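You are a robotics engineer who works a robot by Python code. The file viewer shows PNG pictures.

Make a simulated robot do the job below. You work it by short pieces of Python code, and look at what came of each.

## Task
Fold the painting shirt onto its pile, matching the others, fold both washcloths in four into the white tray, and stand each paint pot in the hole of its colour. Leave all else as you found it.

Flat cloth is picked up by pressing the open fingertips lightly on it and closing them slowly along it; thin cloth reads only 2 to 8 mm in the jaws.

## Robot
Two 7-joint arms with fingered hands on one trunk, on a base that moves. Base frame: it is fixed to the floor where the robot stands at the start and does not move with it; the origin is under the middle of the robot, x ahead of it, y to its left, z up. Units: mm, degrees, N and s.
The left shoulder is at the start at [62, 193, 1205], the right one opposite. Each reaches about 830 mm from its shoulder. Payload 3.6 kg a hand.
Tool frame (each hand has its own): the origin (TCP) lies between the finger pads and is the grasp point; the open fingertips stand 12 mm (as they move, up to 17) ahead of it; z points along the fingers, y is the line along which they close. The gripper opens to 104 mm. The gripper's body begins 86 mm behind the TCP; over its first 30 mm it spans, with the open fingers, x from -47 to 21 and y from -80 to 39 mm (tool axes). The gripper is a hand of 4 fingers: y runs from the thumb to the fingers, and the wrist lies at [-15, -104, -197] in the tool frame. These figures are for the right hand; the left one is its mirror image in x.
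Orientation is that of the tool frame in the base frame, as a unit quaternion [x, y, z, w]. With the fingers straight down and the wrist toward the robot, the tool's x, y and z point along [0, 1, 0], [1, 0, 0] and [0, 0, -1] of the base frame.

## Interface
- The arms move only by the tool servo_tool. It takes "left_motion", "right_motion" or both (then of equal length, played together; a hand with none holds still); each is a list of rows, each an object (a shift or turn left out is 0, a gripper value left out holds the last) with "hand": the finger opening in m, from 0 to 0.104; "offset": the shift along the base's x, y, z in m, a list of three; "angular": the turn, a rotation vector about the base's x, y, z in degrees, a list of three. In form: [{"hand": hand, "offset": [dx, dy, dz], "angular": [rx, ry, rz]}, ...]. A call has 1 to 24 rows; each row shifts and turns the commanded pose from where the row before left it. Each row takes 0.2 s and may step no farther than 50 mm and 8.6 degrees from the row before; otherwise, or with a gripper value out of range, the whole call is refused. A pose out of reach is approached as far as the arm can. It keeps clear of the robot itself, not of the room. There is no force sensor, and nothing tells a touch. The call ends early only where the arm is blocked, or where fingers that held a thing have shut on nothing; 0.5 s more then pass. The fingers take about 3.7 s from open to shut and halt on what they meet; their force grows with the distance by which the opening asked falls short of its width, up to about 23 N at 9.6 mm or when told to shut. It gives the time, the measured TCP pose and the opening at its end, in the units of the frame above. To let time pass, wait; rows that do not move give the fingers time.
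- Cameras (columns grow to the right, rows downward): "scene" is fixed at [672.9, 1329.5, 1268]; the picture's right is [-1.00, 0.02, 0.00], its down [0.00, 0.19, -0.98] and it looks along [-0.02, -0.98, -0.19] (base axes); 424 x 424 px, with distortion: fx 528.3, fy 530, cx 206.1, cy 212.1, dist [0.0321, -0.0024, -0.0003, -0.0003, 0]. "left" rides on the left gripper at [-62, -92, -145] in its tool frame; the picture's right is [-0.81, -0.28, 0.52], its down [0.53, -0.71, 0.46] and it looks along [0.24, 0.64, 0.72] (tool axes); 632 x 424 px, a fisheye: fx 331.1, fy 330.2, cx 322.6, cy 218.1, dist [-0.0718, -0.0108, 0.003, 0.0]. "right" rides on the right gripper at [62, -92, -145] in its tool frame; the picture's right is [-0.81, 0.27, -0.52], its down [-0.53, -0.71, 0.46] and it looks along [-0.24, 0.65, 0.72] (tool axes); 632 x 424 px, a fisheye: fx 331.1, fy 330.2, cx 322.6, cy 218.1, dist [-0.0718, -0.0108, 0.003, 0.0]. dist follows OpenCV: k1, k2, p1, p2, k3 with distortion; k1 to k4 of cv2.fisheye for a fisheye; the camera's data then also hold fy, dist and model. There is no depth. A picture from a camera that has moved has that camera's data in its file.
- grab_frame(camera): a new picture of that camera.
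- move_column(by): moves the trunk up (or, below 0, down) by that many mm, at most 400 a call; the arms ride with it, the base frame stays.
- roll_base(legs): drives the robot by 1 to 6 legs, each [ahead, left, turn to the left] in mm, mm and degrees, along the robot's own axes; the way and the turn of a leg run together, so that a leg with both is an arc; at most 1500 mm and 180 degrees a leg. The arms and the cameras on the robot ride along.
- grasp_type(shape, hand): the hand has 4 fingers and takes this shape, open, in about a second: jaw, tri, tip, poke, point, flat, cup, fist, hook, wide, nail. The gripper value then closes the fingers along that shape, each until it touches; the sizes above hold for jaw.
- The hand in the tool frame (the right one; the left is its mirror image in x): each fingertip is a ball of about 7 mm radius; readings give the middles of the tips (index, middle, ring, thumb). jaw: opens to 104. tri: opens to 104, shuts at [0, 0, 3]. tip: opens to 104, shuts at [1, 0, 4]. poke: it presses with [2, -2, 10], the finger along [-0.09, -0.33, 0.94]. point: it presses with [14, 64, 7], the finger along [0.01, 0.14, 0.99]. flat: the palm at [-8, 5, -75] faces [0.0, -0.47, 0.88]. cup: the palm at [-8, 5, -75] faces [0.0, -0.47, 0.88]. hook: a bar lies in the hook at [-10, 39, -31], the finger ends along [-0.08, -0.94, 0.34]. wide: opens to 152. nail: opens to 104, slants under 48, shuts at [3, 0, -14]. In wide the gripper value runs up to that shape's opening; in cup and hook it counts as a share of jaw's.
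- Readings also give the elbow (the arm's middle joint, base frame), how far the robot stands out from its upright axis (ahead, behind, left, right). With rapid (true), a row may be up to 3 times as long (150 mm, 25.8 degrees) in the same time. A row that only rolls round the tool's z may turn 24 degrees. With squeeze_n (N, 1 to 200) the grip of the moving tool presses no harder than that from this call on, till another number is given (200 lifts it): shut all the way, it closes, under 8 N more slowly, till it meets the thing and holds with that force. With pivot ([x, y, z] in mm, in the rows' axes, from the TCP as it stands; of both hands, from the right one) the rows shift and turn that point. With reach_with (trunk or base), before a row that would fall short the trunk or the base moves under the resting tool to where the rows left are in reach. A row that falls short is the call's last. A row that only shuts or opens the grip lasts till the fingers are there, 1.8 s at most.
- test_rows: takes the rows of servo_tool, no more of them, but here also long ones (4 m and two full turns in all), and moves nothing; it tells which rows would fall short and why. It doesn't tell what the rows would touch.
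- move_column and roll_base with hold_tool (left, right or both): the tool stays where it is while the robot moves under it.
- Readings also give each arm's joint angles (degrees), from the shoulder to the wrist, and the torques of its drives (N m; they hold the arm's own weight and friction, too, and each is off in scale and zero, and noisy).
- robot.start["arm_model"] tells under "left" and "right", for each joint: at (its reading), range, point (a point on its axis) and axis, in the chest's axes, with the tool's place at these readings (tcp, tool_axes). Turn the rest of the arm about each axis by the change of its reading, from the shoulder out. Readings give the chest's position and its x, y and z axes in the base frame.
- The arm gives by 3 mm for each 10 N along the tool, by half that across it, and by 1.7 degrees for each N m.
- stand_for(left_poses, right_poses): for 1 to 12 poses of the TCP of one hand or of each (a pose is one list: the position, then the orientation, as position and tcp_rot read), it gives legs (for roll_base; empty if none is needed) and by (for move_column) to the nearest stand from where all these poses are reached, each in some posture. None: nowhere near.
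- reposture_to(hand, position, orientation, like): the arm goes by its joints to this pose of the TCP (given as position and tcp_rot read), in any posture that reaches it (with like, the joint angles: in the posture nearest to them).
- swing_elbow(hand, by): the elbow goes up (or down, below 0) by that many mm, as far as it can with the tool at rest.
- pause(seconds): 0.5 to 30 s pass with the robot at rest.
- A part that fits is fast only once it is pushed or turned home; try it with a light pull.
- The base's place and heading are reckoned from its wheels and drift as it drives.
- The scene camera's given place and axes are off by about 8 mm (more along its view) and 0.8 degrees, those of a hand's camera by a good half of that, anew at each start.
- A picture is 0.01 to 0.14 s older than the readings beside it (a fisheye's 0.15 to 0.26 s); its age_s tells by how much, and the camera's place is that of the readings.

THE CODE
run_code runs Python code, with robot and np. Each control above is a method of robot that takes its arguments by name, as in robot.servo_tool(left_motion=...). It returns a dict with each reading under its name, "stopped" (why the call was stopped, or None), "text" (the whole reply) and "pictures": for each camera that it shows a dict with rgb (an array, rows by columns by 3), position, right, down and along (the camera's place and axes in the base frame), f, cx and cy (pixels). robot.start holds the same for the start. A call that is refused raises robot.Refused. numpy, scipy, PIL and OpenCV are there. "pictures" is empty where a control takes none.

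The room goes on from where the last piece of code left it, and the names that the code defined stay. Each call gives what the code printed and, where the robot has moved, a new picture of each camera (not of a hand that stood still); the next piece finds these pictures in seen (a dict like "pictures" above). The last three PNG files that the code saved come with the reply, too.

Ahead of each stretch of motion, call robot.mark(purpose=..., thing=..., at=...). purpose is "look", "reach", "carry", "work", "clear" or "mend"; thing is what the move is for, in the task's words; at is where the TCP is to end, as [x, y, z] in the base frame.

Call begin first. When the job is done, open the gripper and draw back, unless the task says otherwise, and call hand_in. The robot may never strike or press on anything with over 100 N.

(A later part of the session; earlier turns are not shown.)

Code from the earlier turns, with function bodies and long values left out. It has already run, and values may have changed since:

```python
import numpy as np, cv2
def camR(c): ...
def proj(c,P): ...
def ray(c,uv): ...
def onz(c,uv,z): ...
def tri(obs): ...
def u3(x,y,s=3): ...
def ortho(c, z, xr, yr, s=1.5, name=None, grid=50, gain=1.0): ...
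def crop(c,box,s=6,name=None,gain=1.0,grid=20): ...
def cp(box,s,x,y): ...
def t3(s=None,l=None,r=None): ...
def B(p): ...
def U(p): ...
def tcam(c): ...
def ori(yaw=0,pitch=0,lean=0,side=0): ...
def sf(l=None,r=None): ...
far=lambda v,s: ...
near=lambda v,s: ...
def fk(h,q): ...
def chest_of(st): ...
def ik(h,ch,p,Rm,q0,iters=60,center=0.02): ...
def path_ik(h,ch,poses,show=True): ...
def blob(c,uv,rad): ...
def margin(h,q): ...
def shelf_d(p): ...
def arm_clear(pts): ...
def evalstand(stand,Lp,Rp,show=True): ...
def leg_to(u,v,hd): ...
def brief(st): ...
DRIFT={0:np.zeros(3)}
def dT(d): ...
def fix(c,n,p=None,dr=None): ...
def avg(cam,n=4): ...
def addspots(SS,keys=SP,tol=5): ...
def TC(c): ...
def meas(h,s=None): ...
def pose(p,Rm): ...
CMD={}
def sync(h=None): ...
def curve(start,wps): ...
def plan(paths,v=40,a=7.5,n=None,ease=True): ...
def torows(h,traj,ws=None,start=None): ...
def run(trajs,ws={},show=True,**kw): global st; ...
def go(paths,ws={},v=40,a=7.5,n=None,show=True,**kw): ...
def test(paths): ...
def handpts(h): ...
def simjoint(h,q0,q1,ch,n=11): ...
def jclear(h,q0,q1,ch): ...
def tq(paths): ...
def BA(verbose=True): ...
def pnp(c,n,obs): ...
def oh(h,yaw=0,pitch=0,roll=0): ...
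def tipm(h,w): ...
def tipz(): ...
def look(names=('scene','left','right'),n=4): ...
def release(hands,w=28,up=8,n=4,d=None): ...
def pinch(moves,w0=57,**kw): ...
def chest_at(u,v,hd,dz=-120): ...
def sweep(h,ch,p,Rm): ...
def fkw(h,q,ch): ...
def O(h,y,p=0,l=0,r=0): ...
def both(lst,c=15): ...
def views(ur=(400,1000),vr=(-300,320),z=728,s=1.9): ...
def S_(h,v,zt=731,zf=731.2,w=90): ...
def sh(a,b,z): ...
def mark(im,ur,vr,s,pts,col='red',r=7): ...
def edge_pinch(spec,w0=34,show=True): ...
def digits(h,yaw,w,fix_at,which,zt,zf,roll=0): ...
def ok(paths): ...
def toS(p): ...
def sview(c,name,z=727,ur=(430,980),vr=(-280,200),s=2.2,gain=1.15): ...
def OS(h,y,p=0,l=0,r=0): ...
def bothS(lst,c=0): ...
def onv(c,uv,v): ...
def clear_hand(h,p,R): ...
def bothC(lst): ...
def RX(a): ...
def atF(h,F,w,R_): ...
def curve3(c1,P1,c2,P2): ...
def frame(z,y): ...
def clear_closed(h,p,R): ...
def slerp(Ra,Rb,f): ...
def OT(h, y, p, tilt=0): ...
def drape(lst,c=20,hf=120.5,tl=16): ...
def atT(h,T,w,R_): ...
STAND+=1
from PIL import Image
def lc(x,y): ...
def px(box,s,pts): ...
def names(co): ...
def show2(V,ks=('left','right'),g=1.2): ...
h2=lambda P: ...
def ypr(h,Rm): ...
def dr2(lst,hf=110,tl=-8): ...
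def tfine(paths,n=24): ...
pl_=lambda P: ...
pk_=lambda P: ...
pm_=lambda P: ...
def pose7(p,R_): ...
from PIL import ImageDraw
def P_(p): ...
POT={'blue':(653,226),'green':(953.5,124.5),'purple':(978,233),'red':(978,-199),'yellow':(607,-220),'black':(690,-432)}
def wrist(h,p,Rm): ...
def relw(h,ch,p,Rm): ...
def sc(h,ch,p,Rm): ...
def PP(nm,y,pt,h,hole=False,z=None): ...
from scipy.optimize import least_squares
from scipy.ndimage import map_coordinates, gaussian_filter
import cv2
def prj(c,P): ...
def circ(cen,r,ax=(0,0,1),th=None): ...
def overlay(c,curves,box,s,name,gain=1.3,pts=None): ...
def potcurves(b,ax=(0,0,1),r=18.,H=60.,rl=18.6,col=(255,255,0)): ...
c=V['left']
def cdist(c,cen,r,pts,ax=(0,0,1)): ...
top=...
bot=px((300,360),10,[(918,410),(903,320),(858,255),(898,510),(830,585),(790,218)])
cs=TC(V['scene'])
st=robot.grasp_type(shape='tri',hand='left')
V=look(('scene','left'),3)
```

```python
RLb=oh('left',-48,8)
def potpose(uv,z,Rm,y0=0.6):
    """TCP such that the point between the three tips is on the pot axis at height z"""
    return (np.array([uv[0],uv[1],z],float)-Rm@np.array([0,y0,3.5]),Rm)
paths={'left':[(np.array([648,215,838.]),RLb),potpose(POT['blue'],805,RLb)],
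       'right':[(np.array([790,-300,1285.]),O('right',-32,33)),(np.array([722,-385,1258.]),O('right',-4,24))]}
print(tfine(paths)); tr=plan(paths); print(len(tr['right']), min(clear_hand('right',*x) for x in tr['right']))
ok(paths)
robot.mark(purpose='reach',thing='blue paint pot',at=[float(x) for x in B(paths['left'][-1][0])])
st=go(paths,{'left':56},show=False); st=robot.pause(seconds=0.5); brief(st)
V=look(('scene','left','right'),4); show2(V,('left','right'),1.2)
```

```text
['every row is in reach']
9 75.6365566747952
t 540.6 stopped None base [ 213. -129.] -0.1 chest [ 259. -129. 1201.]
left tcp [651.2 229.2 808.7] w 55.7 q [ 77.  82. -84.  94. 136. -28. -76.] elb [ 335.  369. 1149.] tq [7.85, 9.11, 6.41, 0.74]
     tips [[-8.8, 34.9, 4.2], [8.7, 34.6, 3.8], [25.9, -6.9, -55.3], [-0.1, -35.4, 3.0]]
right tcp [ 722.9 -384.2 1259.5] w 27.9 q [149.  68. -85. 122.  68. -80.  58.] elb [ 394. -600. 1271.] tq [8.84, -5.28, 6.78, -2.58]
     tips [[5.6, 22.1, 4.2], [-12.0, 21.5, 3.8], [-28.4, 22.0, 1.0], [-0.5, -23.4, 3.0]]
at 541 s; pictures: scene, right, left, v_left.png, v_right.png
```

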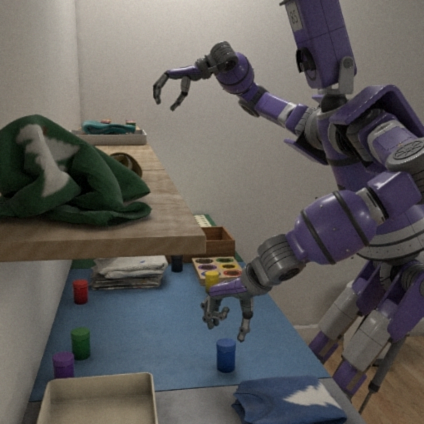

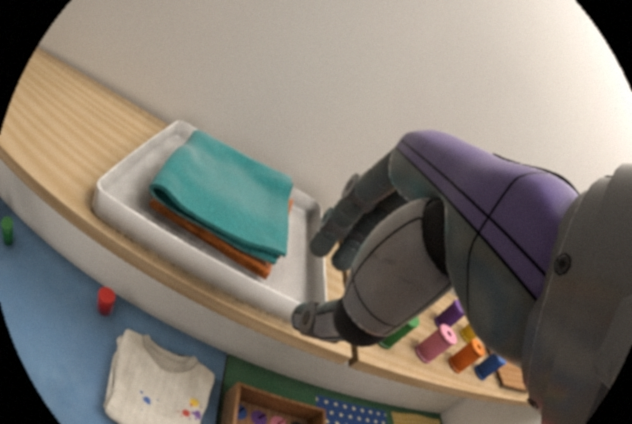

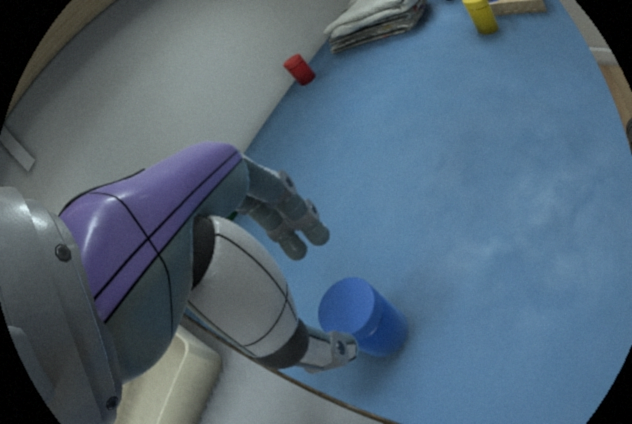

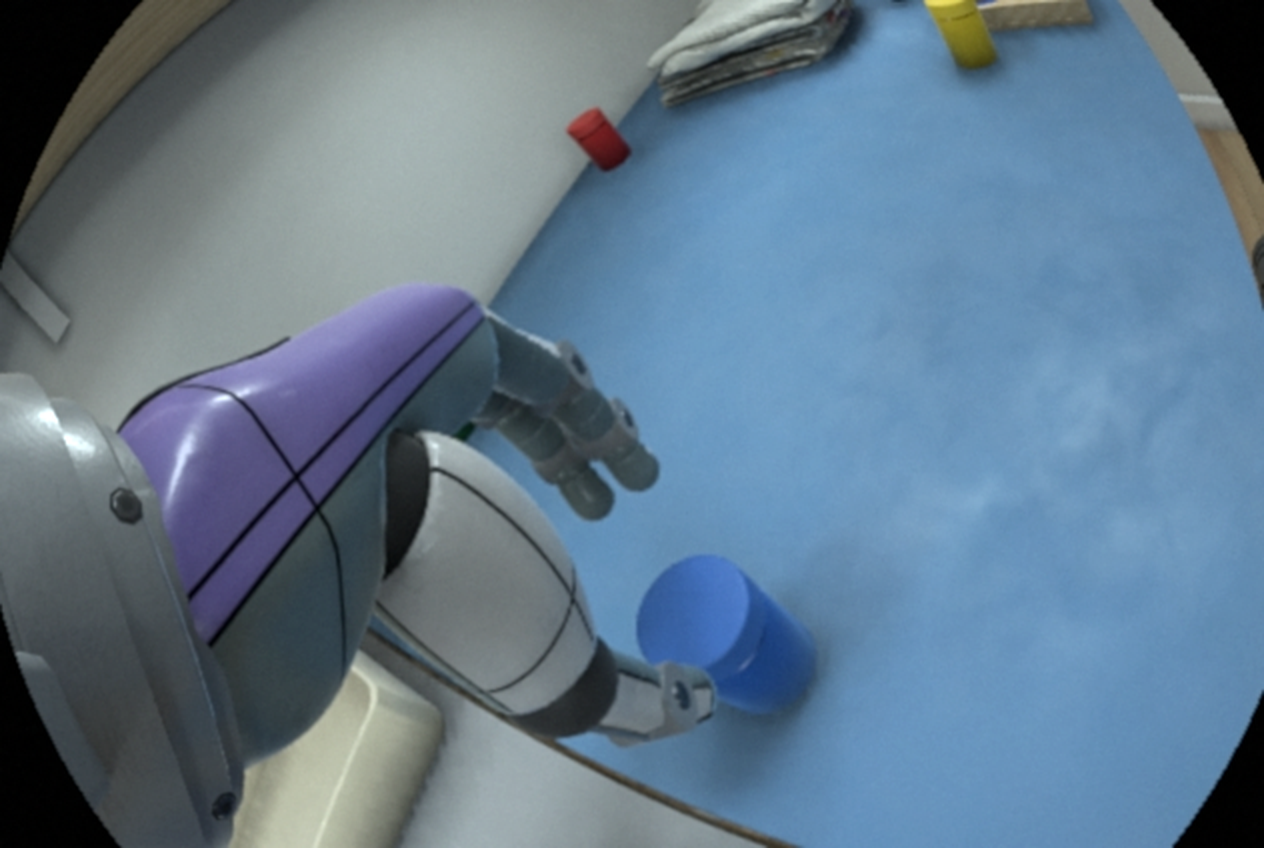

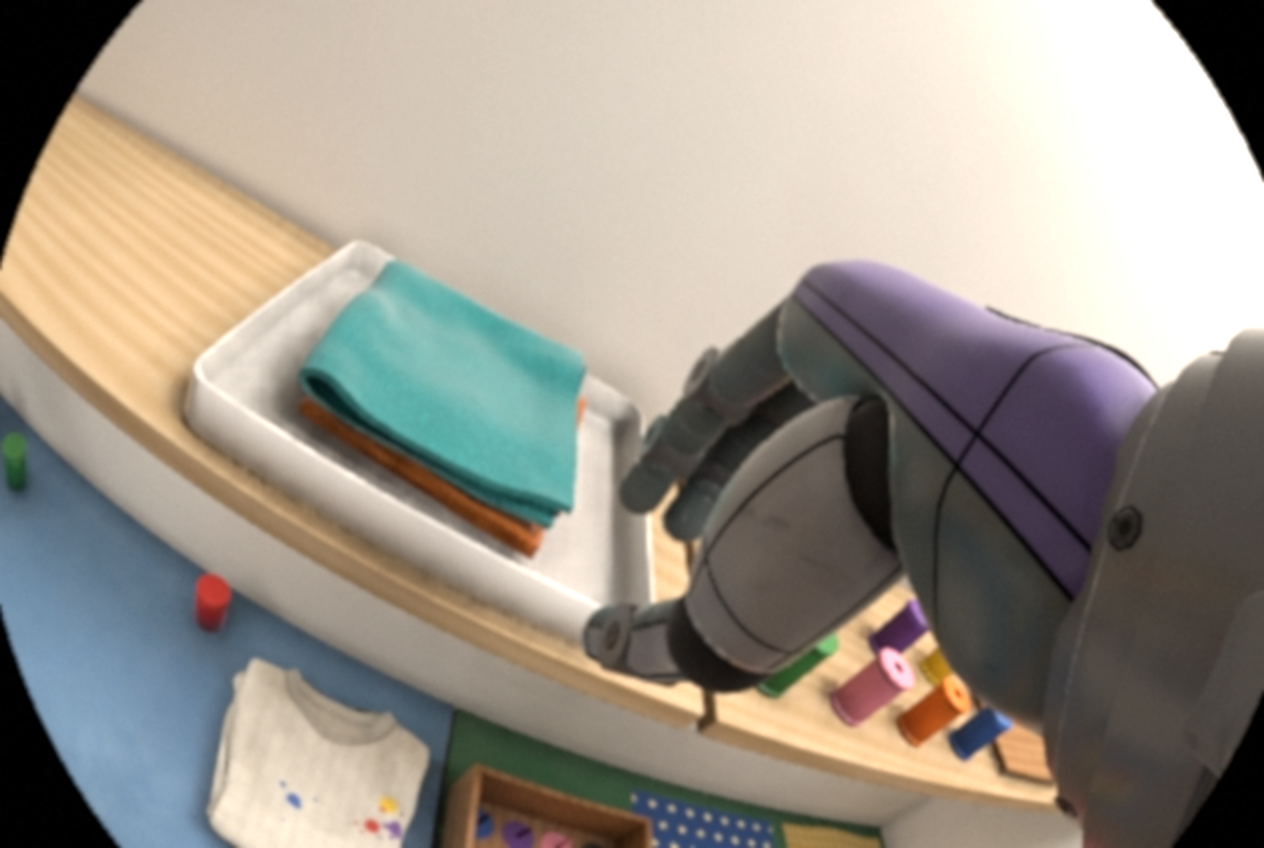

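```python
RB_,RL_,HP_=19.0,19.8,60.0
def potpts(cam,b,ax,parts='tsb',r=None,rl=None,H=None):
    """outline points of a pot and, for each, a neighbour along the outline"""
    r=r or RB_; rl=rl or RL_; H=H or HP_
    b=np.array(b,float); ax=np.array(ax,float)/np.linalg.norm(ax); d=cam['position']-b; dp=d-ax*(d@ax); L=np.linalg.norm(dp); e1=dp/L; e2=np.cross(ax,e1)
    P=[];Q=[]
    def C(th,rr,hh): return b+ax*hh+rr*(np.cos(th)*e1+np.sin(th)*e2)
    t0=np.arccos(min(1,r/L))
    if 't' in parts:
        for th in np.linspace(0,2*np.pi,40,endpoint=False): P.append(C(th,rl,H)); Q.append(C(th+.02,rl,H))
    if 'b' in parts:
        for th in np.linspace(-t0*.95,t0*.95,20): P.append(C(th,r,0)); Q.append(C(th+.02,r,0))
    if 's' in parts:
        for sg in (-1,1):
            for hh in np.linspace(3,H-15,10): P.append(C(sg*t0,r,hh)); Q.append(C(sg*t0,r,hh+.5))
    return np.array(P),np.array(Q)
def snap(img,q,nrm,k):
    ts=np.arange(-k,k+.01,.25); X=q[:,None,:]+ts[None,:,None]*nrm[:,None,:]
    S=np.stack([map_coordinates(img[...,i],[X[...,1],X[...,0]],order=1,mode='nearest') for i in range(3)],-1)
    G=np.linalg.norm(S[:,4:]-S[:,:-4],axis=-1); tt=ts[2:-2]
    out=[];w=[]
    for g in G:
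        i=int(np.argmax(g)); lo,hi=max(0,i-4),min(len(g),i+5); ww=np.clip(g[lo:hi]-.6*g[i],0,None)
        out.append((tt[lo:hi]@ww)/max(ww.sum(),1e-9)); w.append(g[i] if 0<i<len(g)-1 else 0)
    return q+np.array(out)[:,None]*nrm,np.array(w)
def edgefit(cs,model,x0,ks=(5,3,2),mask=None,gmin=3,prior=None):
    cs=cs if isinstance(cs,list) else [cs]; x=np.array(x0,float); cams=[TC(c) for c in cs]
    imgs=[gaussian_filter(np.asarray(c['rgb'],float),(.6,.6,0)) for c in cs]
    for k in ks:
        obs=[]
        for j,(cam,img) in enumerate(zip(cams,imgs)):
            P,Q=model(cam,x); q=prj(cam,P); t=prj(cam,Q)-q; t/=np.linalg.norm(t,axis=1)[:,None]; n=np.c_[-t[:,1],t[:,0]]
            e,w=snap(img,q,n,k); m=(w>gmin)&(q[:,0]>2)&(q[:,1]>2)&(q[:,0]<img.shape[1]-3)&(q[:,1]<img.shape[0]-3)
            if mask is not None and mask[j] is not None: m&=~mask[j](q)
            obs.append((e,n,m))
        def f(x):
            r=[((prj(cam,model(cam,x)[0])-e)*n).sum(1)[m] for cam,(e,n,m) in zip(cams,obs)]
            return np.concatenate(r+([prior(x)] if prior else []))
        def jac(x):
            f0=f(x); return np.array([(f(x+np.eye(len(x))[i]*.05)-f0)/.05 for i in range(len(x))]).T
        s_=least_squares(f,x,jac=jac,loss='cauchy',f_scale=.5); x=s_.x
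    return x,float(np.median(abs(s_.fun))),[e[m] for e,n,m in obs]
def boxmask(*bs): return lambda q: np.any([(q[:,0]>=b[0])&(q[:,0]<=b[2])&(q[:,1]>=b[1])&(q[:,1]<=b[3]) for b in bs],axis=0)
def autobox(c,P,m=14):
    q=prj(TC(c),P); a=np.floor(q.min(0)-m).astype(int); b=np.ceil(q.max(0)+m).astype(int); return (int(a[0]),int(a[1]),int(b[0]),int(b[1]))
def fitpot(c,uv,mask=None,name='/tmp/c.png',ks=(6,3,2),gain=1.5,z=721.5):
    x,e,pts=edgefit(c,lambda cam,x: potpts(cam,(x[0],x[1],z),(0,0,1)),uv,ks=ks,mask=[mask])
    P=potpts(TC(c),(x[0],x[1],z),(0,0,1))[0]; bx=autobox(c,P)
    overlay(c,[(P,(255,255,0))],bx,max(3,int(800/max(bx[2]-bx[0],bx[3]-bx[1]))),name,gain,pts[0]); return x,e
c=V['left']; thumbL=boxmask((300,328,360,375))
print(fitpot(c,POT['blue'],thumbL))
x,e,_=edgefit(c,lambda cam,x: potpts(cam,(x[0],x[1],721.5),(0,0,1),r=x[2],rl=x[3],H=x[4]),[651.5,230.5,19,19.8,60],mask=[thumbL]); print(x,e)
p,R_=meas('left'); T=p+np.array(st['left_fingertips'])@R_.T; print(T)
overlay(c,[(np.array([T[0],T[1],T[3]]),(255,0,0))],(270,210,380,380),5,'/tmp/d.png',1.5)
```

```text
(array([652.1, 231.4]), 0.1487874359886345)
code261:8: RuntimeWarning: invalid value encountered in arccos
  t0=np.arccos(min(1,r/L))
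[654.  231.   20.1  20.2  57.5] 0.13559252434471353
[[668.1 197.9 809.3]
 [680.9 209.9 809.7]
 [660.7 257.9 862.6]
 [627.9 255.6 800.9]]
at 541 s; pictures: c.png, d.png
```

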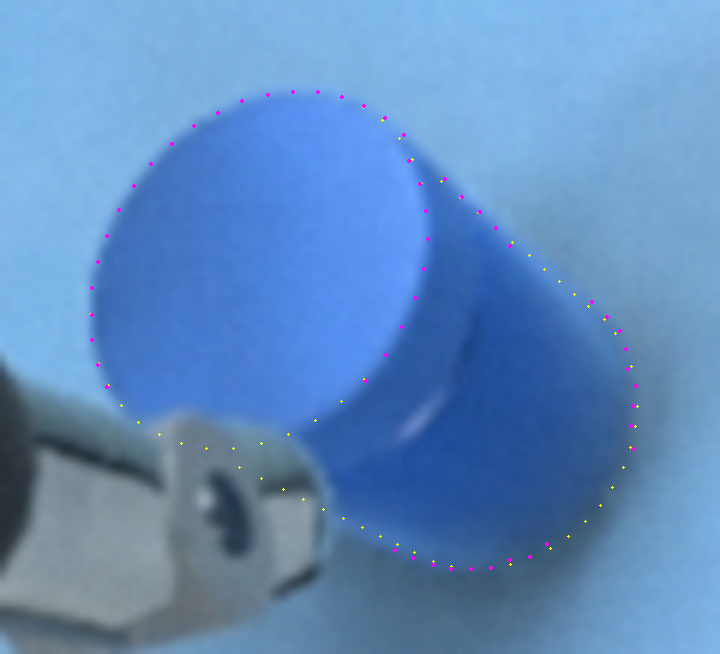

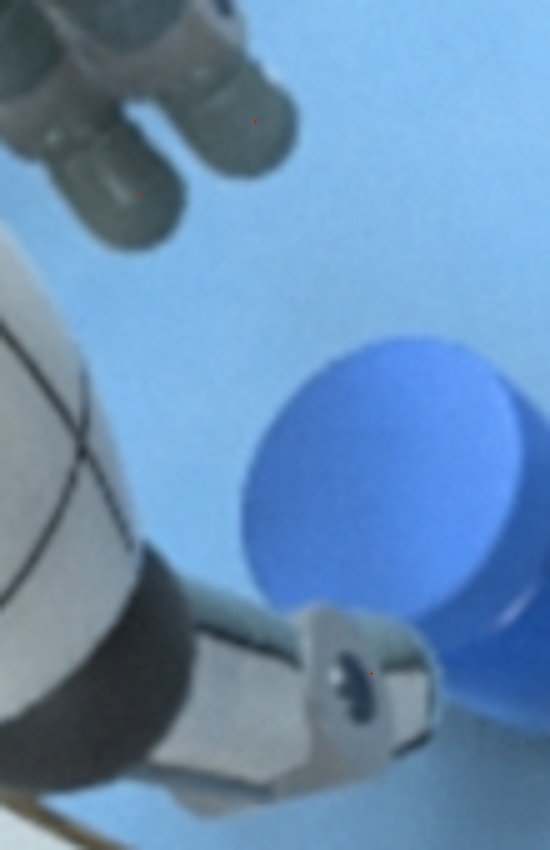

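```python
POT['blue']=(652.3,231.2)
paths={'left':[potpose(POT['blue'],764,RLb)]}; ok(paths)
robot.mark(purpose='reach',thing='blue paint pot',at=[float(x) for x in B(paths['left'][-1][0])])
st=go(paths,{'left':50},n=4,show=False)
st=run({'left':[CMD['left']]},{'left':0},show=False,squeeze_n=8)
st=robot.pause(seconds=0.5); brief(st)
V=look(('scene','left'),4); crop(V['left'],(250,200,430,380),5,'/tmp/c.png',1.5); crop(V['scene'],(190,290,270,385),9,'/tmp/d.png',1.6)
```

```text
t 543.7 stopped None base [ 213. -129.] -0.1 chest [ 259. -129. 1201.]
left tcp [651.8 230.3 768.1] w 34.0 q [ 70.  78. -82.  88. 142. -27. -85.] elb [ 348.  362. 1127.] tq [8.01, 9.79, 6.1, 0.67]
     tips [[-8.9, 22.6, 4.0], [8.8, 23.4, 3.9], [24.8, -5.7, -64.5], [-0.3, -26.0, 3.2]]
right tcp [ 722.9 -384.2 1259.5] w 27.9 q [149.  68. -85. 122.  68. -80.  58.] elb [ 394. -600. 1272.] tq [8.57, -5.0, 6.79, -2.51]
     tips [[5.6, 22.1, 4.2], [-12.0, 21.5, 3.8], [-28.4, 22.0, 1.0], [-0.5, -23.4, 3.0]]
at 544 s; pictures: scene, left, c.png, d.png
```

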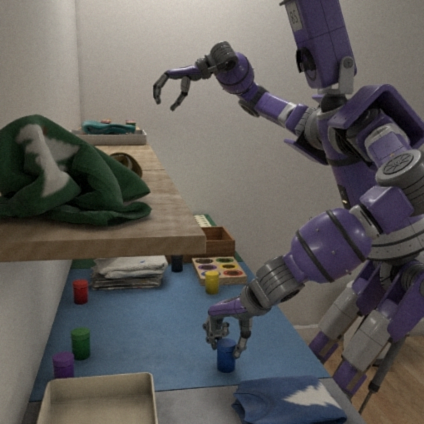

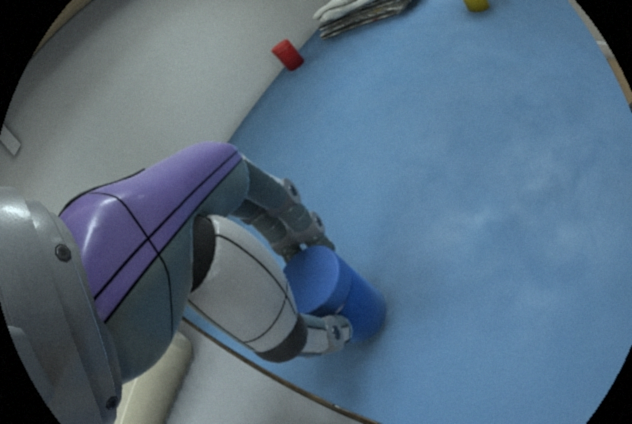

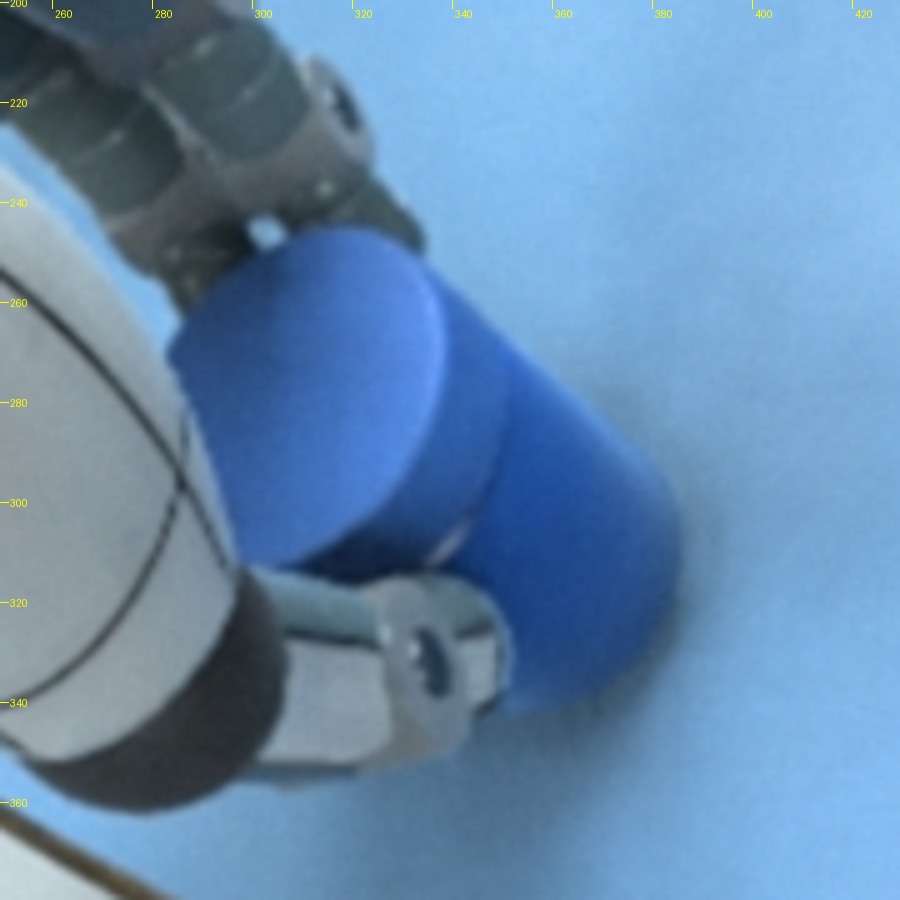

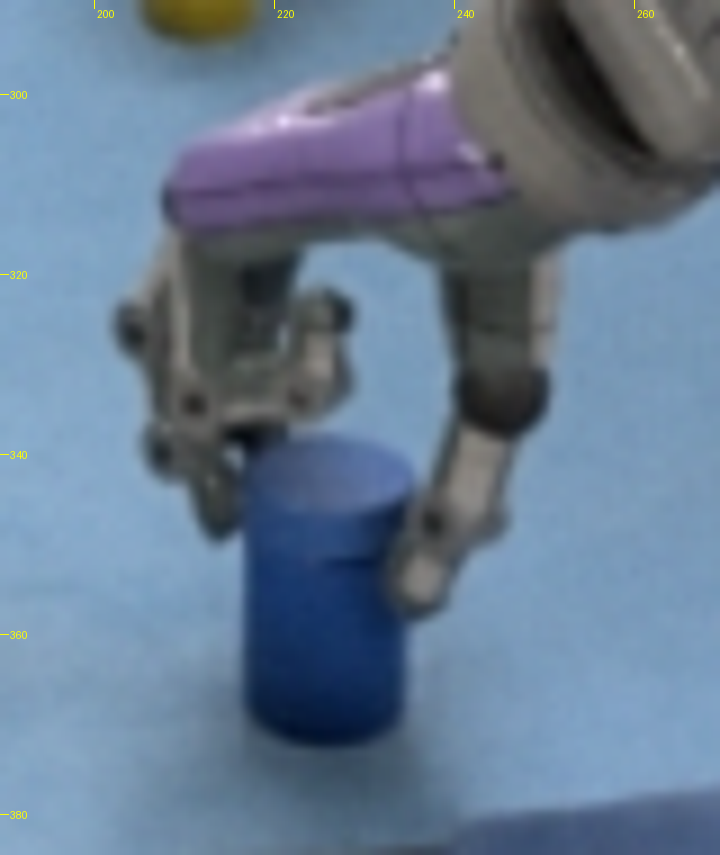

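```python
c=V['left']; cam=TC(c); p,R_=meas('left')
def inhand_mask(h):
    def m(q):
        x=q[:,0] if h=='left' else 645.2-q[:,0]
        return ((x<300)&(q[:,1]>266))|((x<355)&(q[:,1]>311))
    return m
def fitheld(h,c,x0=None,name='/tmp/c.png',ks=(6,3,2),gain=1.5,extra=None):
    """pot foot and tilt (table frame)"""
    m0=inhand_mask(h); mk=(lambda q: m0(q)|extra(q)) if extra else m0
    mod=lambda cam,x: potpts(cam,x[:3],(x[3]/60,x[4]/60,1))
    x,e,pts=edgefit(c,mod,x0,ks=ks,mask=[mk])
    P=mod(TC(c),x)[0]; bx=autobox(c,P,25); overlay(c,[(P,(255,255,0))],bx,5,name,gain,pts[0]); return x,e
print(fitheld('left',c,[652.3,231.2,721.5,0,0]))
print(fitpot(c,POT['blue'],inhand_mask('left'),'/tmp/d.png'))
def ontool(cam,uv,p,R_,xt):
    o=ray(cam,uv); d=np.array(o[1] if isinstance(o,tuple) else o,float); a=R_.T@(cam['position']-p); d=R_.T@d; return a+d*(xt-a[0])/d[0]
for nm,uv,xt in (('PIP back',(299,187),-12),('PIP hub',(291,188),-17),('DIP back',(324,224),-12),('DIP hub',(317,221),-17),('MCP',(243,155),-17),('thumb IP hub',(336,332),-9),('thumb MCP',(287,350),-10)):
    print(nm,ontool(cam,uv,p,R_,xt))
for uv in ((300,50),(270,90),(245,122)): print('wall foot',onz(cam,uv,721.5))
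crop(c,(215,20,335,160),6,'/tmp/e.png',1.5)
```

```text
(array([653.5, 231. , 720.4,  -1.2,   1. ]), 0.29813652390902545)
(array([651.2, 232.4]), 0.4011544659527986)
PIP back [-12.   63.7 -11.3]
PIP hub [-17.   39.6 -35.1]
DIP back [-12.   43.    7.7]
DIP hub [-17.   27.4 -15.7]
MCP [-17.   31.4 -74.2]
thumb IP hub [ -9.  -37.  -20.5]
thumb MCP [-10.  -52.7 -62.4]
wall foot [1025.1 -279.7  721.5]
wall foot [1012.2 -125.3  721.5]
wall foot [1017.2  -37.   721.5]
at 544 s; pictures: c.png, d.png, e.png
```

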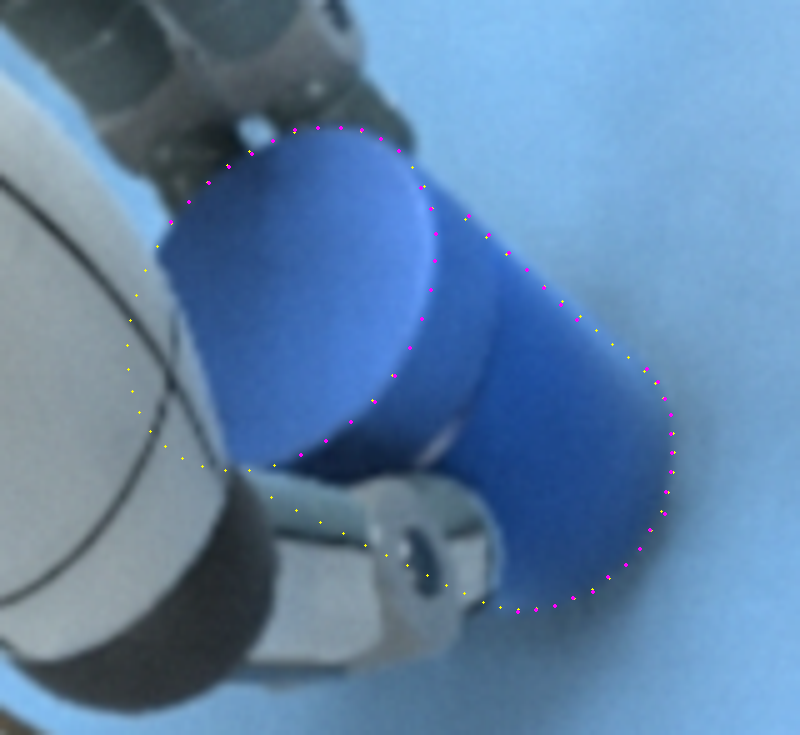

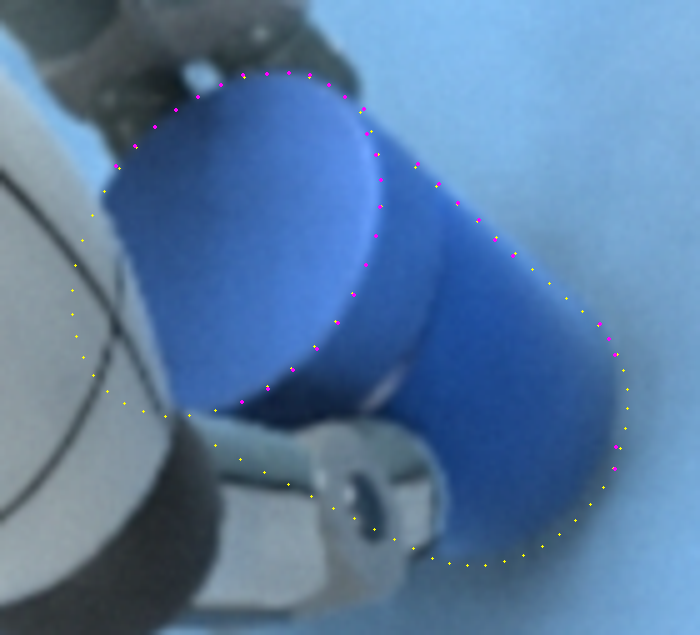

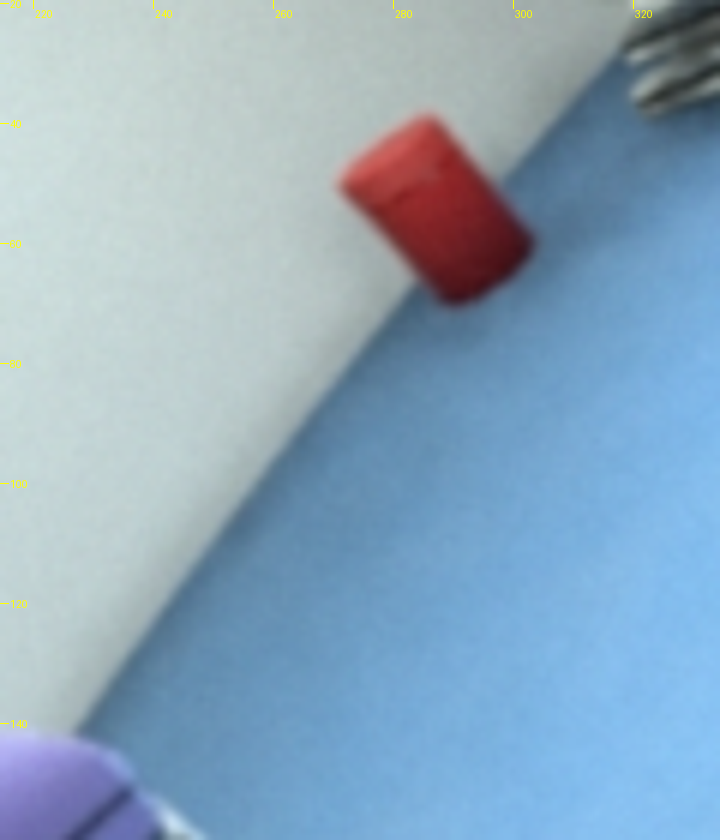

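```python
Lp=[PP('blue',55,8,'left',1),PP('green',5,12,'left'),PP('green',60,12,'left',1),PP('purple',-10,15,'left'),PP('purple',48,15,'left',1),PP('red',15,15,'left'),PP('red',75,15,'left',1)]
Rp=[PP('yellow',25,5,'right'),PP('yellow',40,5,'right',1),PP('black',15,5,'right'),PP('black',30,5,'right',1)]
for sd in ((213,-50,-22,-100),(205,-60,-28,-100),(213,-70,-25,-80)):
    print(sd); evalstand(sd,Lp,Rp)
    ch=chest_at(*sd); print([np.round(relw('left',ch,*x)) for x in Lp],[np.round(relw('right',ch,*x)) for x in Rp])
o=robot.stand_for(left_poses=[pose7(*x) for x in Lp],right_poses=[pose7(*x) for x in Rp]); print(o['text'][:300])
```

```text
(213, -50, -22, -100)
   left [ 596. -314.  790.] m 28 [ 58.   7. -52. 116.   7. -84.  26.] elb [507.  54. 831.] ez 809..1228 shelf 295
   left [953.5 124.5 768. ] m 60 [ 55.  47. -13.  84.  28. -54.  27.] elb [546. 263. 914.] ez 848..1159 shelf 191
   left [ 526. -451.  790.] m 18 [ 94.  -5. -91.  93.  18. -70.  67.] elb [590. -57. 959.] ez 840..1163 shelf 257
   left [978. 233. 768.] m 69 [ 57.  57. -22.  75.  26. -46.  45.] elb [548. 299. 955.] ez 863..1136 shelf 195
   left [ 596. -382.  790.] m 31 [ 95.   8. -92. 104.  12. -76.  77.] elb [622.   6. 960.] ez 819..1205 shelf 233
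   left [ 978. -199.  768.] m 44 [104.  21. -91.  54.  30. -43.  70.] elb [ 658.   69. 1012.] ez 909..1096 shelf 159
   left [ 526. -314.  790.] m 20 [ 38.  -1. -41. 124.  11. -77.  -7.] elb [400.  58. 797.] ez 796..1214 shelf 332
   right [ 607. -220.  768.] m 18 [ 126.   35. -128.  126.   21.  -40.   81.] elb [ 404. -510. 1108.] ez 795..1181 shelf 329
   right [ 526. -382.  790.] m 20 [ 127.   76. -123.  124.   93.  -26.  -24.] elb [ 200. -572. 1099.] ez 802..1132 shelf 372
   right [ 690. -432.  768.] m 49 [104.  54. -93.  95.  70. -32.  11.] elb [ 310. -551. 1040.] ez 834..1154 shelf 270
   right [ 596. -450.  790.] m 38 [ 116.   70. -107.  106.  100.  -29.  -27.] elb [ 233. -571. 1083.] ez 825..1149 shelf 322
[array([369., 314.]), array([485., 604.]), array([455., 341.]), array([512., 648.]), array([415., 330.]), array([562., 587.]), array([334., 284.])] [array([326., 342.]), array([336., 447.]), array([448., 522.]), array([408., 514.])]
(205, -60, -28, -100)
   left [ 596. -314.  790.] m 22 [ 44.   1. -34. 122.   1. -87.  10.] elb [440.  20. 805.] ez 802..1216 shelf 295
   left [953.5 124.5 768. ] m 59 [ 44.  49.   2.  85.  30. -54.  23.] elb [540. 245. 909.] ez 847..1164 shelf 191
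   left [ 526. -451.  790.] m 27 [ 94.   4. -90. 100.  17. -73.  70.] elb [607. -66. 958.] ez 828..1193 shelf 246
   left [978. 233. 768.] m 69 [ 42.  57.  -1.  75.  28. -46.  37.] elb [542. 276. 943.] ez 864..1146 shelf 197
   left [ 596. -382.  790.] m 33 [ 68.  11. -64. 111.  -1. -81.  51.] elb [555.  11. 862.] ez 810..1207 shelf 328
   left [ 978. -199.  768.] m 56 [103.  33. -90.  62.  29. -44.  72.] elb [ 667.   75. 1015.] ez 891..1106 shelf 154
   left [ 526. -314.  790.] m 15 [ 29.  -6. -29. 129.  10. -80. -19.] elb [352.  28. 795.] ez 793..1188 shelf 332
   right [ 607. -220.  768.] m 24 [ 124.   27. -123.  120.   27.  -39.   76.] elb [ 387. -508. 1098.] ez 800..1193 shelf 329
   right [ 526. -382.  790.] m 24 [ 127.   63. -122.  120.   92.  -24.  -20.] elb [ 207. -581. 1104.] ez 806..1160 shelf 372
   right [ 690. -432.  768.] m 55 [101.  43. -87.  89.  70. -37.   8.] elb [ 302. -546. 1018.] ez 845..1159 shelf 270
   right [ 596. -450.  790.] m 42 [ 112.   59. -101.  102.   97.  -32.  -24.] elb [ 229. -576. 1069.] ez 831..1166 shelf 322
[array([345., 317.]), array([482., 621.]), array([430., 336.]), array([513., 665.]), array([390., 329.]), array([545., 596.]), array([311., 289.])] [array([352., 340.]), array([352., 436.]), array([468., 516.]), array([423., 505.])]
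(213, -70, -25, -80)
   left [ 596. -314.  790.] m 25 [ 42.   2. -38. 119.   1. -82.  11.] elb [436.  31. 823.] ez 819..1214 shelf 295
   left [953.5 124.5 768. ] m 62 [ 46.  42.   1.  82.  28. -53.  17.] elb [534. 226. 911.] ez 864..1157 shelf 191
   left [ 526. -451.  790.] m 24 [ 88.   1. -90.  98.  14. -71.  67.] elb [594. -59. 957.] ez 844..1191 shelf 256
   left [978. 233. 768.] m 69 [ 83.  73. -78.  71.  30. -30.  76.] elb [ 576.  294. 1058.] ez 883..1142 shelf 158
   left [ 596. -382.  790.] m 36 [ 75.  13. -77. 108.   2. -77.  62.] elb [584.  16. 908.] ez 827..1205 shelf 297
   left [ 978. -199.  768.] m 51 [100.  28. -90.  58.  27. -42.  72.] elb [ 661.   67. 1024.] ez 911..1109 shelf 150
   left [ 526. -314.  790.] m 17 [ 27.  -3. -32. 127.  12. -75. -18.] elb [355.  43. 813.] ez 812..1198 shelf 332
   right [ 607. -220.  768.] m 23 [ 118.   29. -123.  121.   21.  -42.   78.] elb [ 403. -516. 1098.] ez 815..1186 shelf 329
   right [ 526. -382.  790.] m 22 [ 123.   67. -124.  122.   84.  -22.  -15.] elb [ 218. -590. 1116.] ez 818..1161 shelf 372
   right [ 690. -432.  768.] m 52 [101.  47. -94.  92.  65. -32.  15.] elb [ 314. -559. 1046.] ez 852..1165 shelf 270
   right [ 596. -450.  790.] m 39 [ 109.   63. -103.  105.   93.  -28.  -21.] elb [ 237. -586. 1086.] ez 840..1171 shelf 322
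[array([355., 319.]), array([492., 623.]), array([437., 338.]), array([522., 668.]), array([399., 332.]), array([554., 596.]), array([322., 292.])] [array([347., 342.]), array([343., 436.]), array([458., 515.]), array([413., 503.])]
legs: [[150.0, 0.0, 0.0], [0.0, 0.0, -15.0]]
by: 0.0
at 544 s; pictures: scene
```

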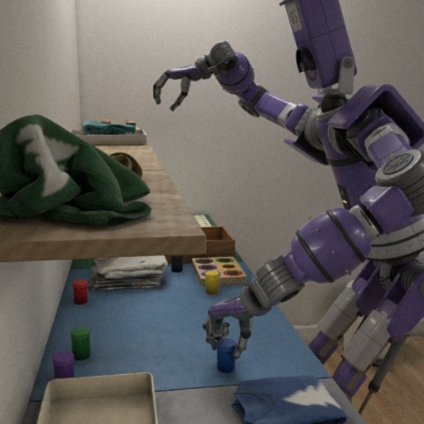

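```python
p0=CMD['left'][0]
paths={'left':[(p0+np.array([0,-2,35.]),RLb),(np.array([652,180,875.]),oh('left',-42,8)),(np.array([645,50,925.]),oh('left',-33,8))]}; ok(paths)
robot.mark(purpose='carry',thing='blue paint pot',at=[float(x) for x in B((596,-314,800))])
st=go(paths,{},show=False); print(st['left_width'],st['stopped'])
if st['left_width']>28 and not st['stopped']:
    st=robot.roll_base(legs=[leg_to(213,-70,-25)]); STAND+=1; DRIFT[STAND]=DRIFT[STAND-1].copy(); sync(); print(st['stopped'])
    st=robot.move_column(by=-70); sync()
st=robot.pause(seconds=0.5); brief(st)
V=look(('scene','left','right'),4); show2(V,('left','right'),1.2)
```

```text
33.4 None
None
t 549.5 stopped None base [210. -69.] -25.1 chest [ 267.  -95. 1133.]
left tcp [679.6 -91.7 855.7] w 32.9 q [ 61.  74. -44. 137.  49. -51.  32.] elb [ 553.  308. 1039.] tq [7.97, 7.78, 6.14, 2.31]
     tips [[-8.9, 22.6, 4.0], [8.8, 23.4, 3.9], [25.3, -4.4, -65.0], [-1.4, -25.6, 2.4]]
right tcp [ 568.  -516.2 1190. ] w 27.9 q [ 115.   59.  -36.  124.   59. -100.   49.] elb [ 250. -587. 1128.] tq [9.86, 1.06, 5.49, -1.54]
     tips [[5.6, 22.1, 4.2], [-12.0, 21.5, 3.8], [-28.4, 22.0, 1.0], [-0.5, -23.4, 3.0]]
at 550 s; pictures: scene, right, left, v_left.png, v_right.png
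```

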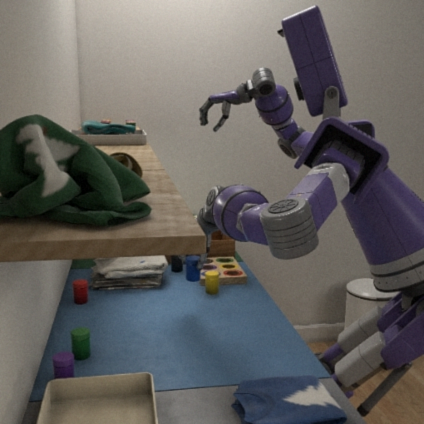

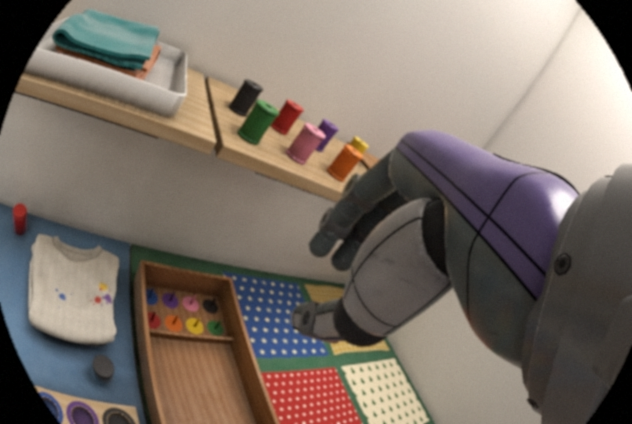

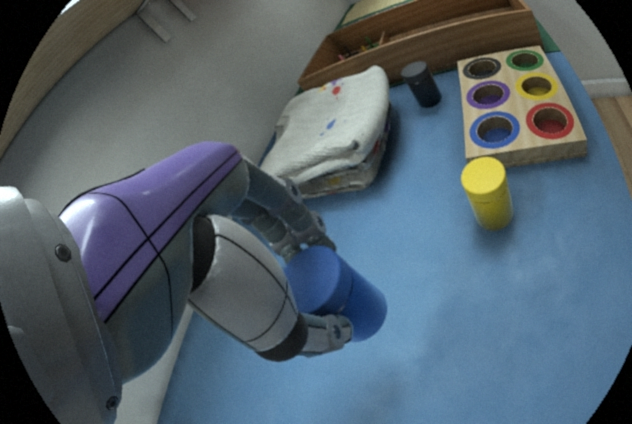

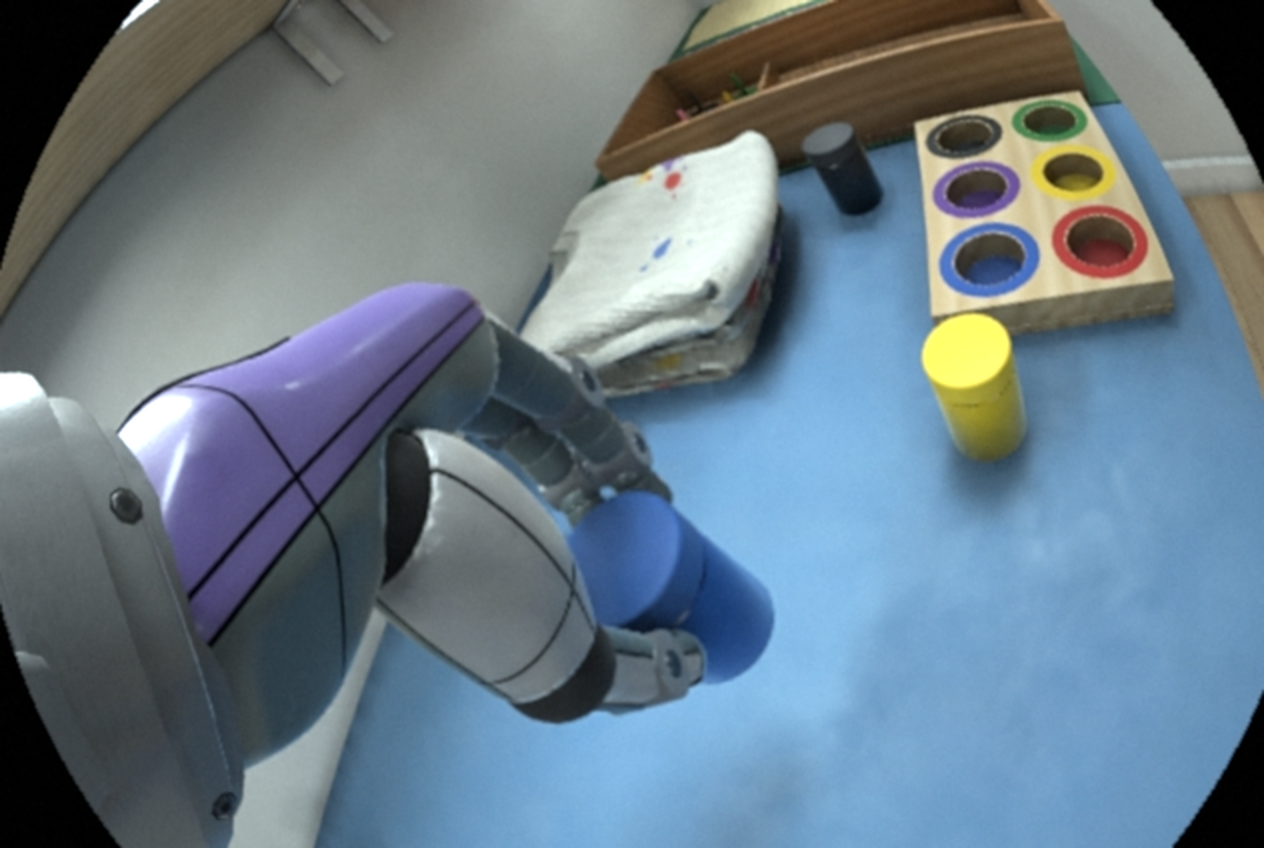

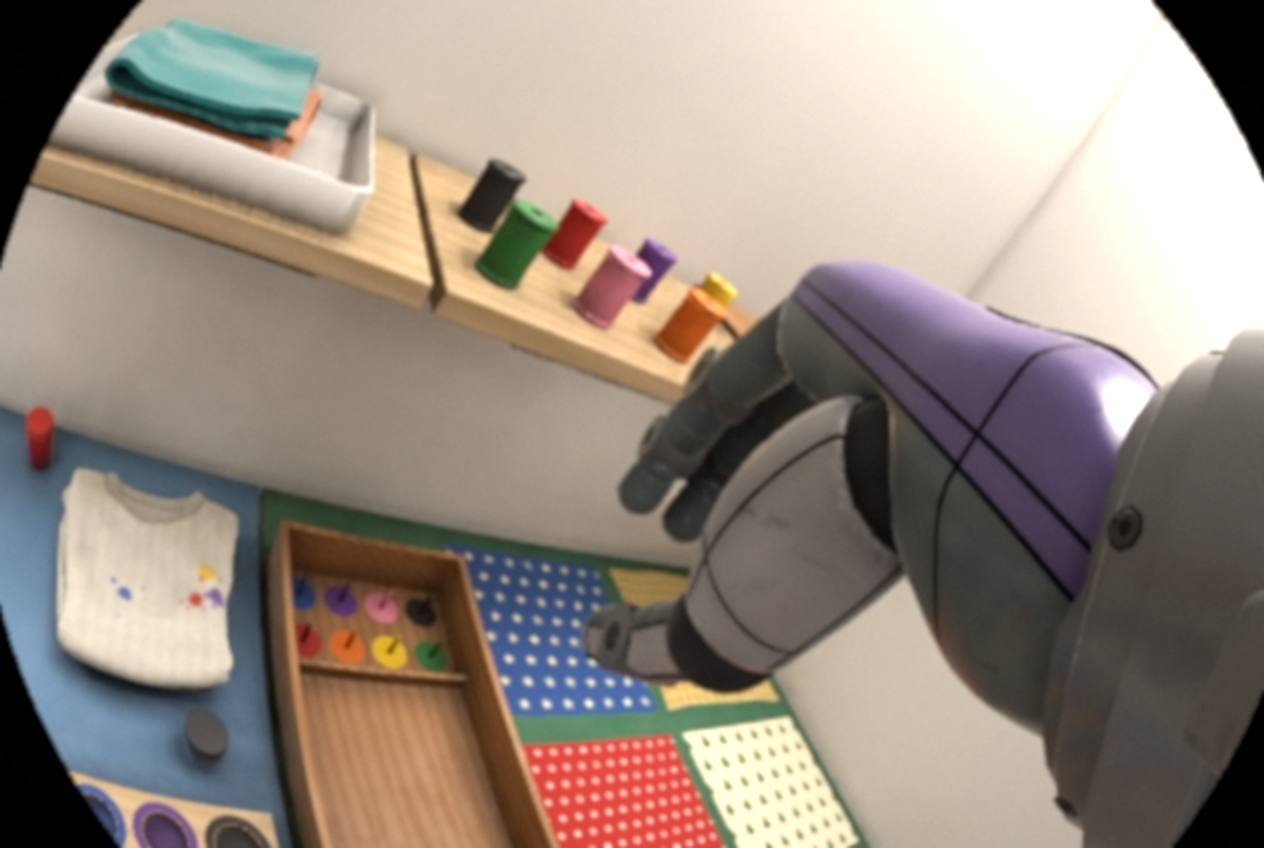

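```python
c=V['left']; cam=TC(c)
ctr={'blue':(989,259),'purple':(976,189),'black':(964,135),'red':(1100,241),'yellow':(1074,172),'green':(1050,120)}
for k,q in ctr.items(): print(k,onz(cam,((q[0]+.5)/2-.5,(q[1]+.5)/2-.5),746.5))
GRID={'blue':(1,1),'purple':(1,0),'black':(1,-1),'red':(-1,1),'yellow':(-1,0),'green':(-1,-1)}
def holecen(x,k):
    a=np.radians(x[2]); d=np.array([GRID[k][0]*x[3]/2,GRID[k][1]*x[4]]); return np.array([x[0]+np.cos(a)*d[0]-np.sin(a)*d[1],x[1]+np.sin(a)*d[0]+np.cos(a)*d[1]])
def ringpts(cen,r,n=32):
    th=np.linspace(0,2*np.pi,n,endpoint=False); return circ(cen,r,(0,0,1),th),circ(cen,r,(0,0,1),th+.02)
def holdermodel(ks,z=746.5,ri=None):
    def m(cam,x):
        L=[ringpts(list(holecen(x,k))+[z],x[5]) for k in ks]
        return np.vstack([l[0] for l in L]),np.vstack([l[1] for l in L])
    return m
pts0=np.array([onz(cam,((q[0]+.5)/2-.5,(q[1]+.5)/2-.5),746.5)[:2] for q in ctr.values()]); m0=pts0.mean(0)
x,e,pts=edgefit(c,holdermodel(list(GRID)),[m0[0],m0[1],0,69,69,30],ks=(3,2,1.5)); print(x,e)
overlay(c,[(holdermodel(list(GRID))(cam,x)[0],(255,255,0))]+[(ringpts(list(holecen(x,k))+[746.5],21)[0],(255,255,255)) for k in GRID],(450,35,595,170),8,'/tmp/c.png',1.2,pts[0])
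HX=x.copy()
```

```text
blue [ 595.1 -311.7  746.5]
purple [ 595.  -379.6  746.5]
black [ 594.5 -449.2  746.5]
red [ 525.4 -311.7  746.5]
yellow [ 524.6 -379.4  746.5]
green [ 524.6 -447.8  746.5]
[ 560.  -381.2   -0.    70.1   68.    30.5] 0.06785452704596674
at 550 s; pictures: c.png
```

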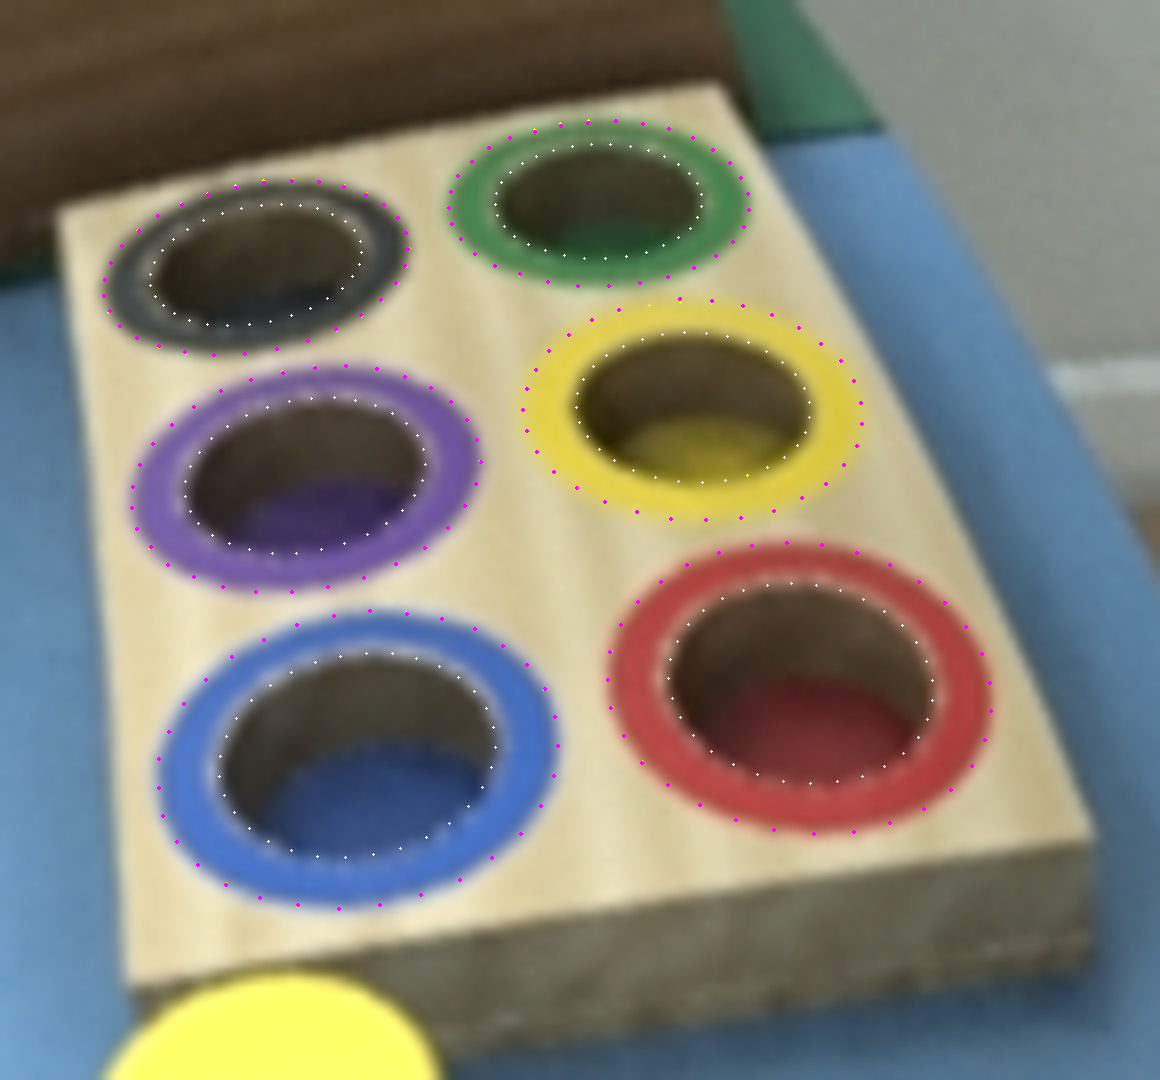

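```python
x,e,pts=edgefit(c,lambda cam,x: potpts(cam,(x[0],x[1],721.5),(0,0,1),r=x[2],rl=x[3],H=x[4]),[606,-219,19,19.8,60]); print('yellow',x,e)
overlay(c,[(potpts(cam,(x[0],x[1],721.5),(0,0,1),r=x[2],rl=x[3],H=x[4])[0],(255,0,0))],(450,148,525,240),9,'/tmp/d.png',1.1,pts[0])
x2,e,pts=edgefit(c,lambda cam,x: potpts(cam,(x[0],x[1],721.5),(0,0,1),r=x[2],rl=x[3],H=x[4]),[689,-430,19,19.8,60]); print('black',x2,e)
# hole floor
for k,q in (('blue',(395,745)),('red',(815,678)),('yellow',(705,418))):
    uv=px((450,35),8,[q])[0]; cen=holecen(HX,k)
    zs=np.arange(715,745,.5); dd=[np.linalg.norm(onz(cam,uv,z)[:2]-cen)-21 for z in zs]; print(k,zs[np.argmin(np.abs(dd))])
# holder height from its near-left corner
a=px((450,35),8,[(1097,835),(1090,965)]); pa=onz(cam,a[1],721.5); zs=np.arange(735,755,.25); print(pa,zs[np.argmin([np.linalg.norm(onz(cam,a[0],z)[:2]-pa[:2]) for z in zs])])
p,R_=meas('left'); print(p,R_)
f0=p+np.array([0,0,-46.6])+R_@np.array([0,-.7,3.5])*np.array([1,1,0])
print(f0,fitheld('left',c,list(f0)+[0,0]))
```

```text
yellow [ 607.2 -219.5   18.5   20.1   59. ] 0.15351053895656758
black [ 688.8 -434.9   18.6   19.8   58.3] 0.15951707186353625
blue 728.5
red 729.0
yellow 729.0
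[ 488.7 -277.7  721.5] 745.5
[679.4 -90.9 855.7] [[ 0.8  0.5  0.1]
 [ 0.5 -0.8 -0.1]
 [-0.   0.1 -1. ]]
[679.3 -90.7 809.1] (array([680.2, -92.1, 809.9,  -1.5,   2.9]), 0.23123866066706372)
at 550 s; pictures: d.png, c.png
```

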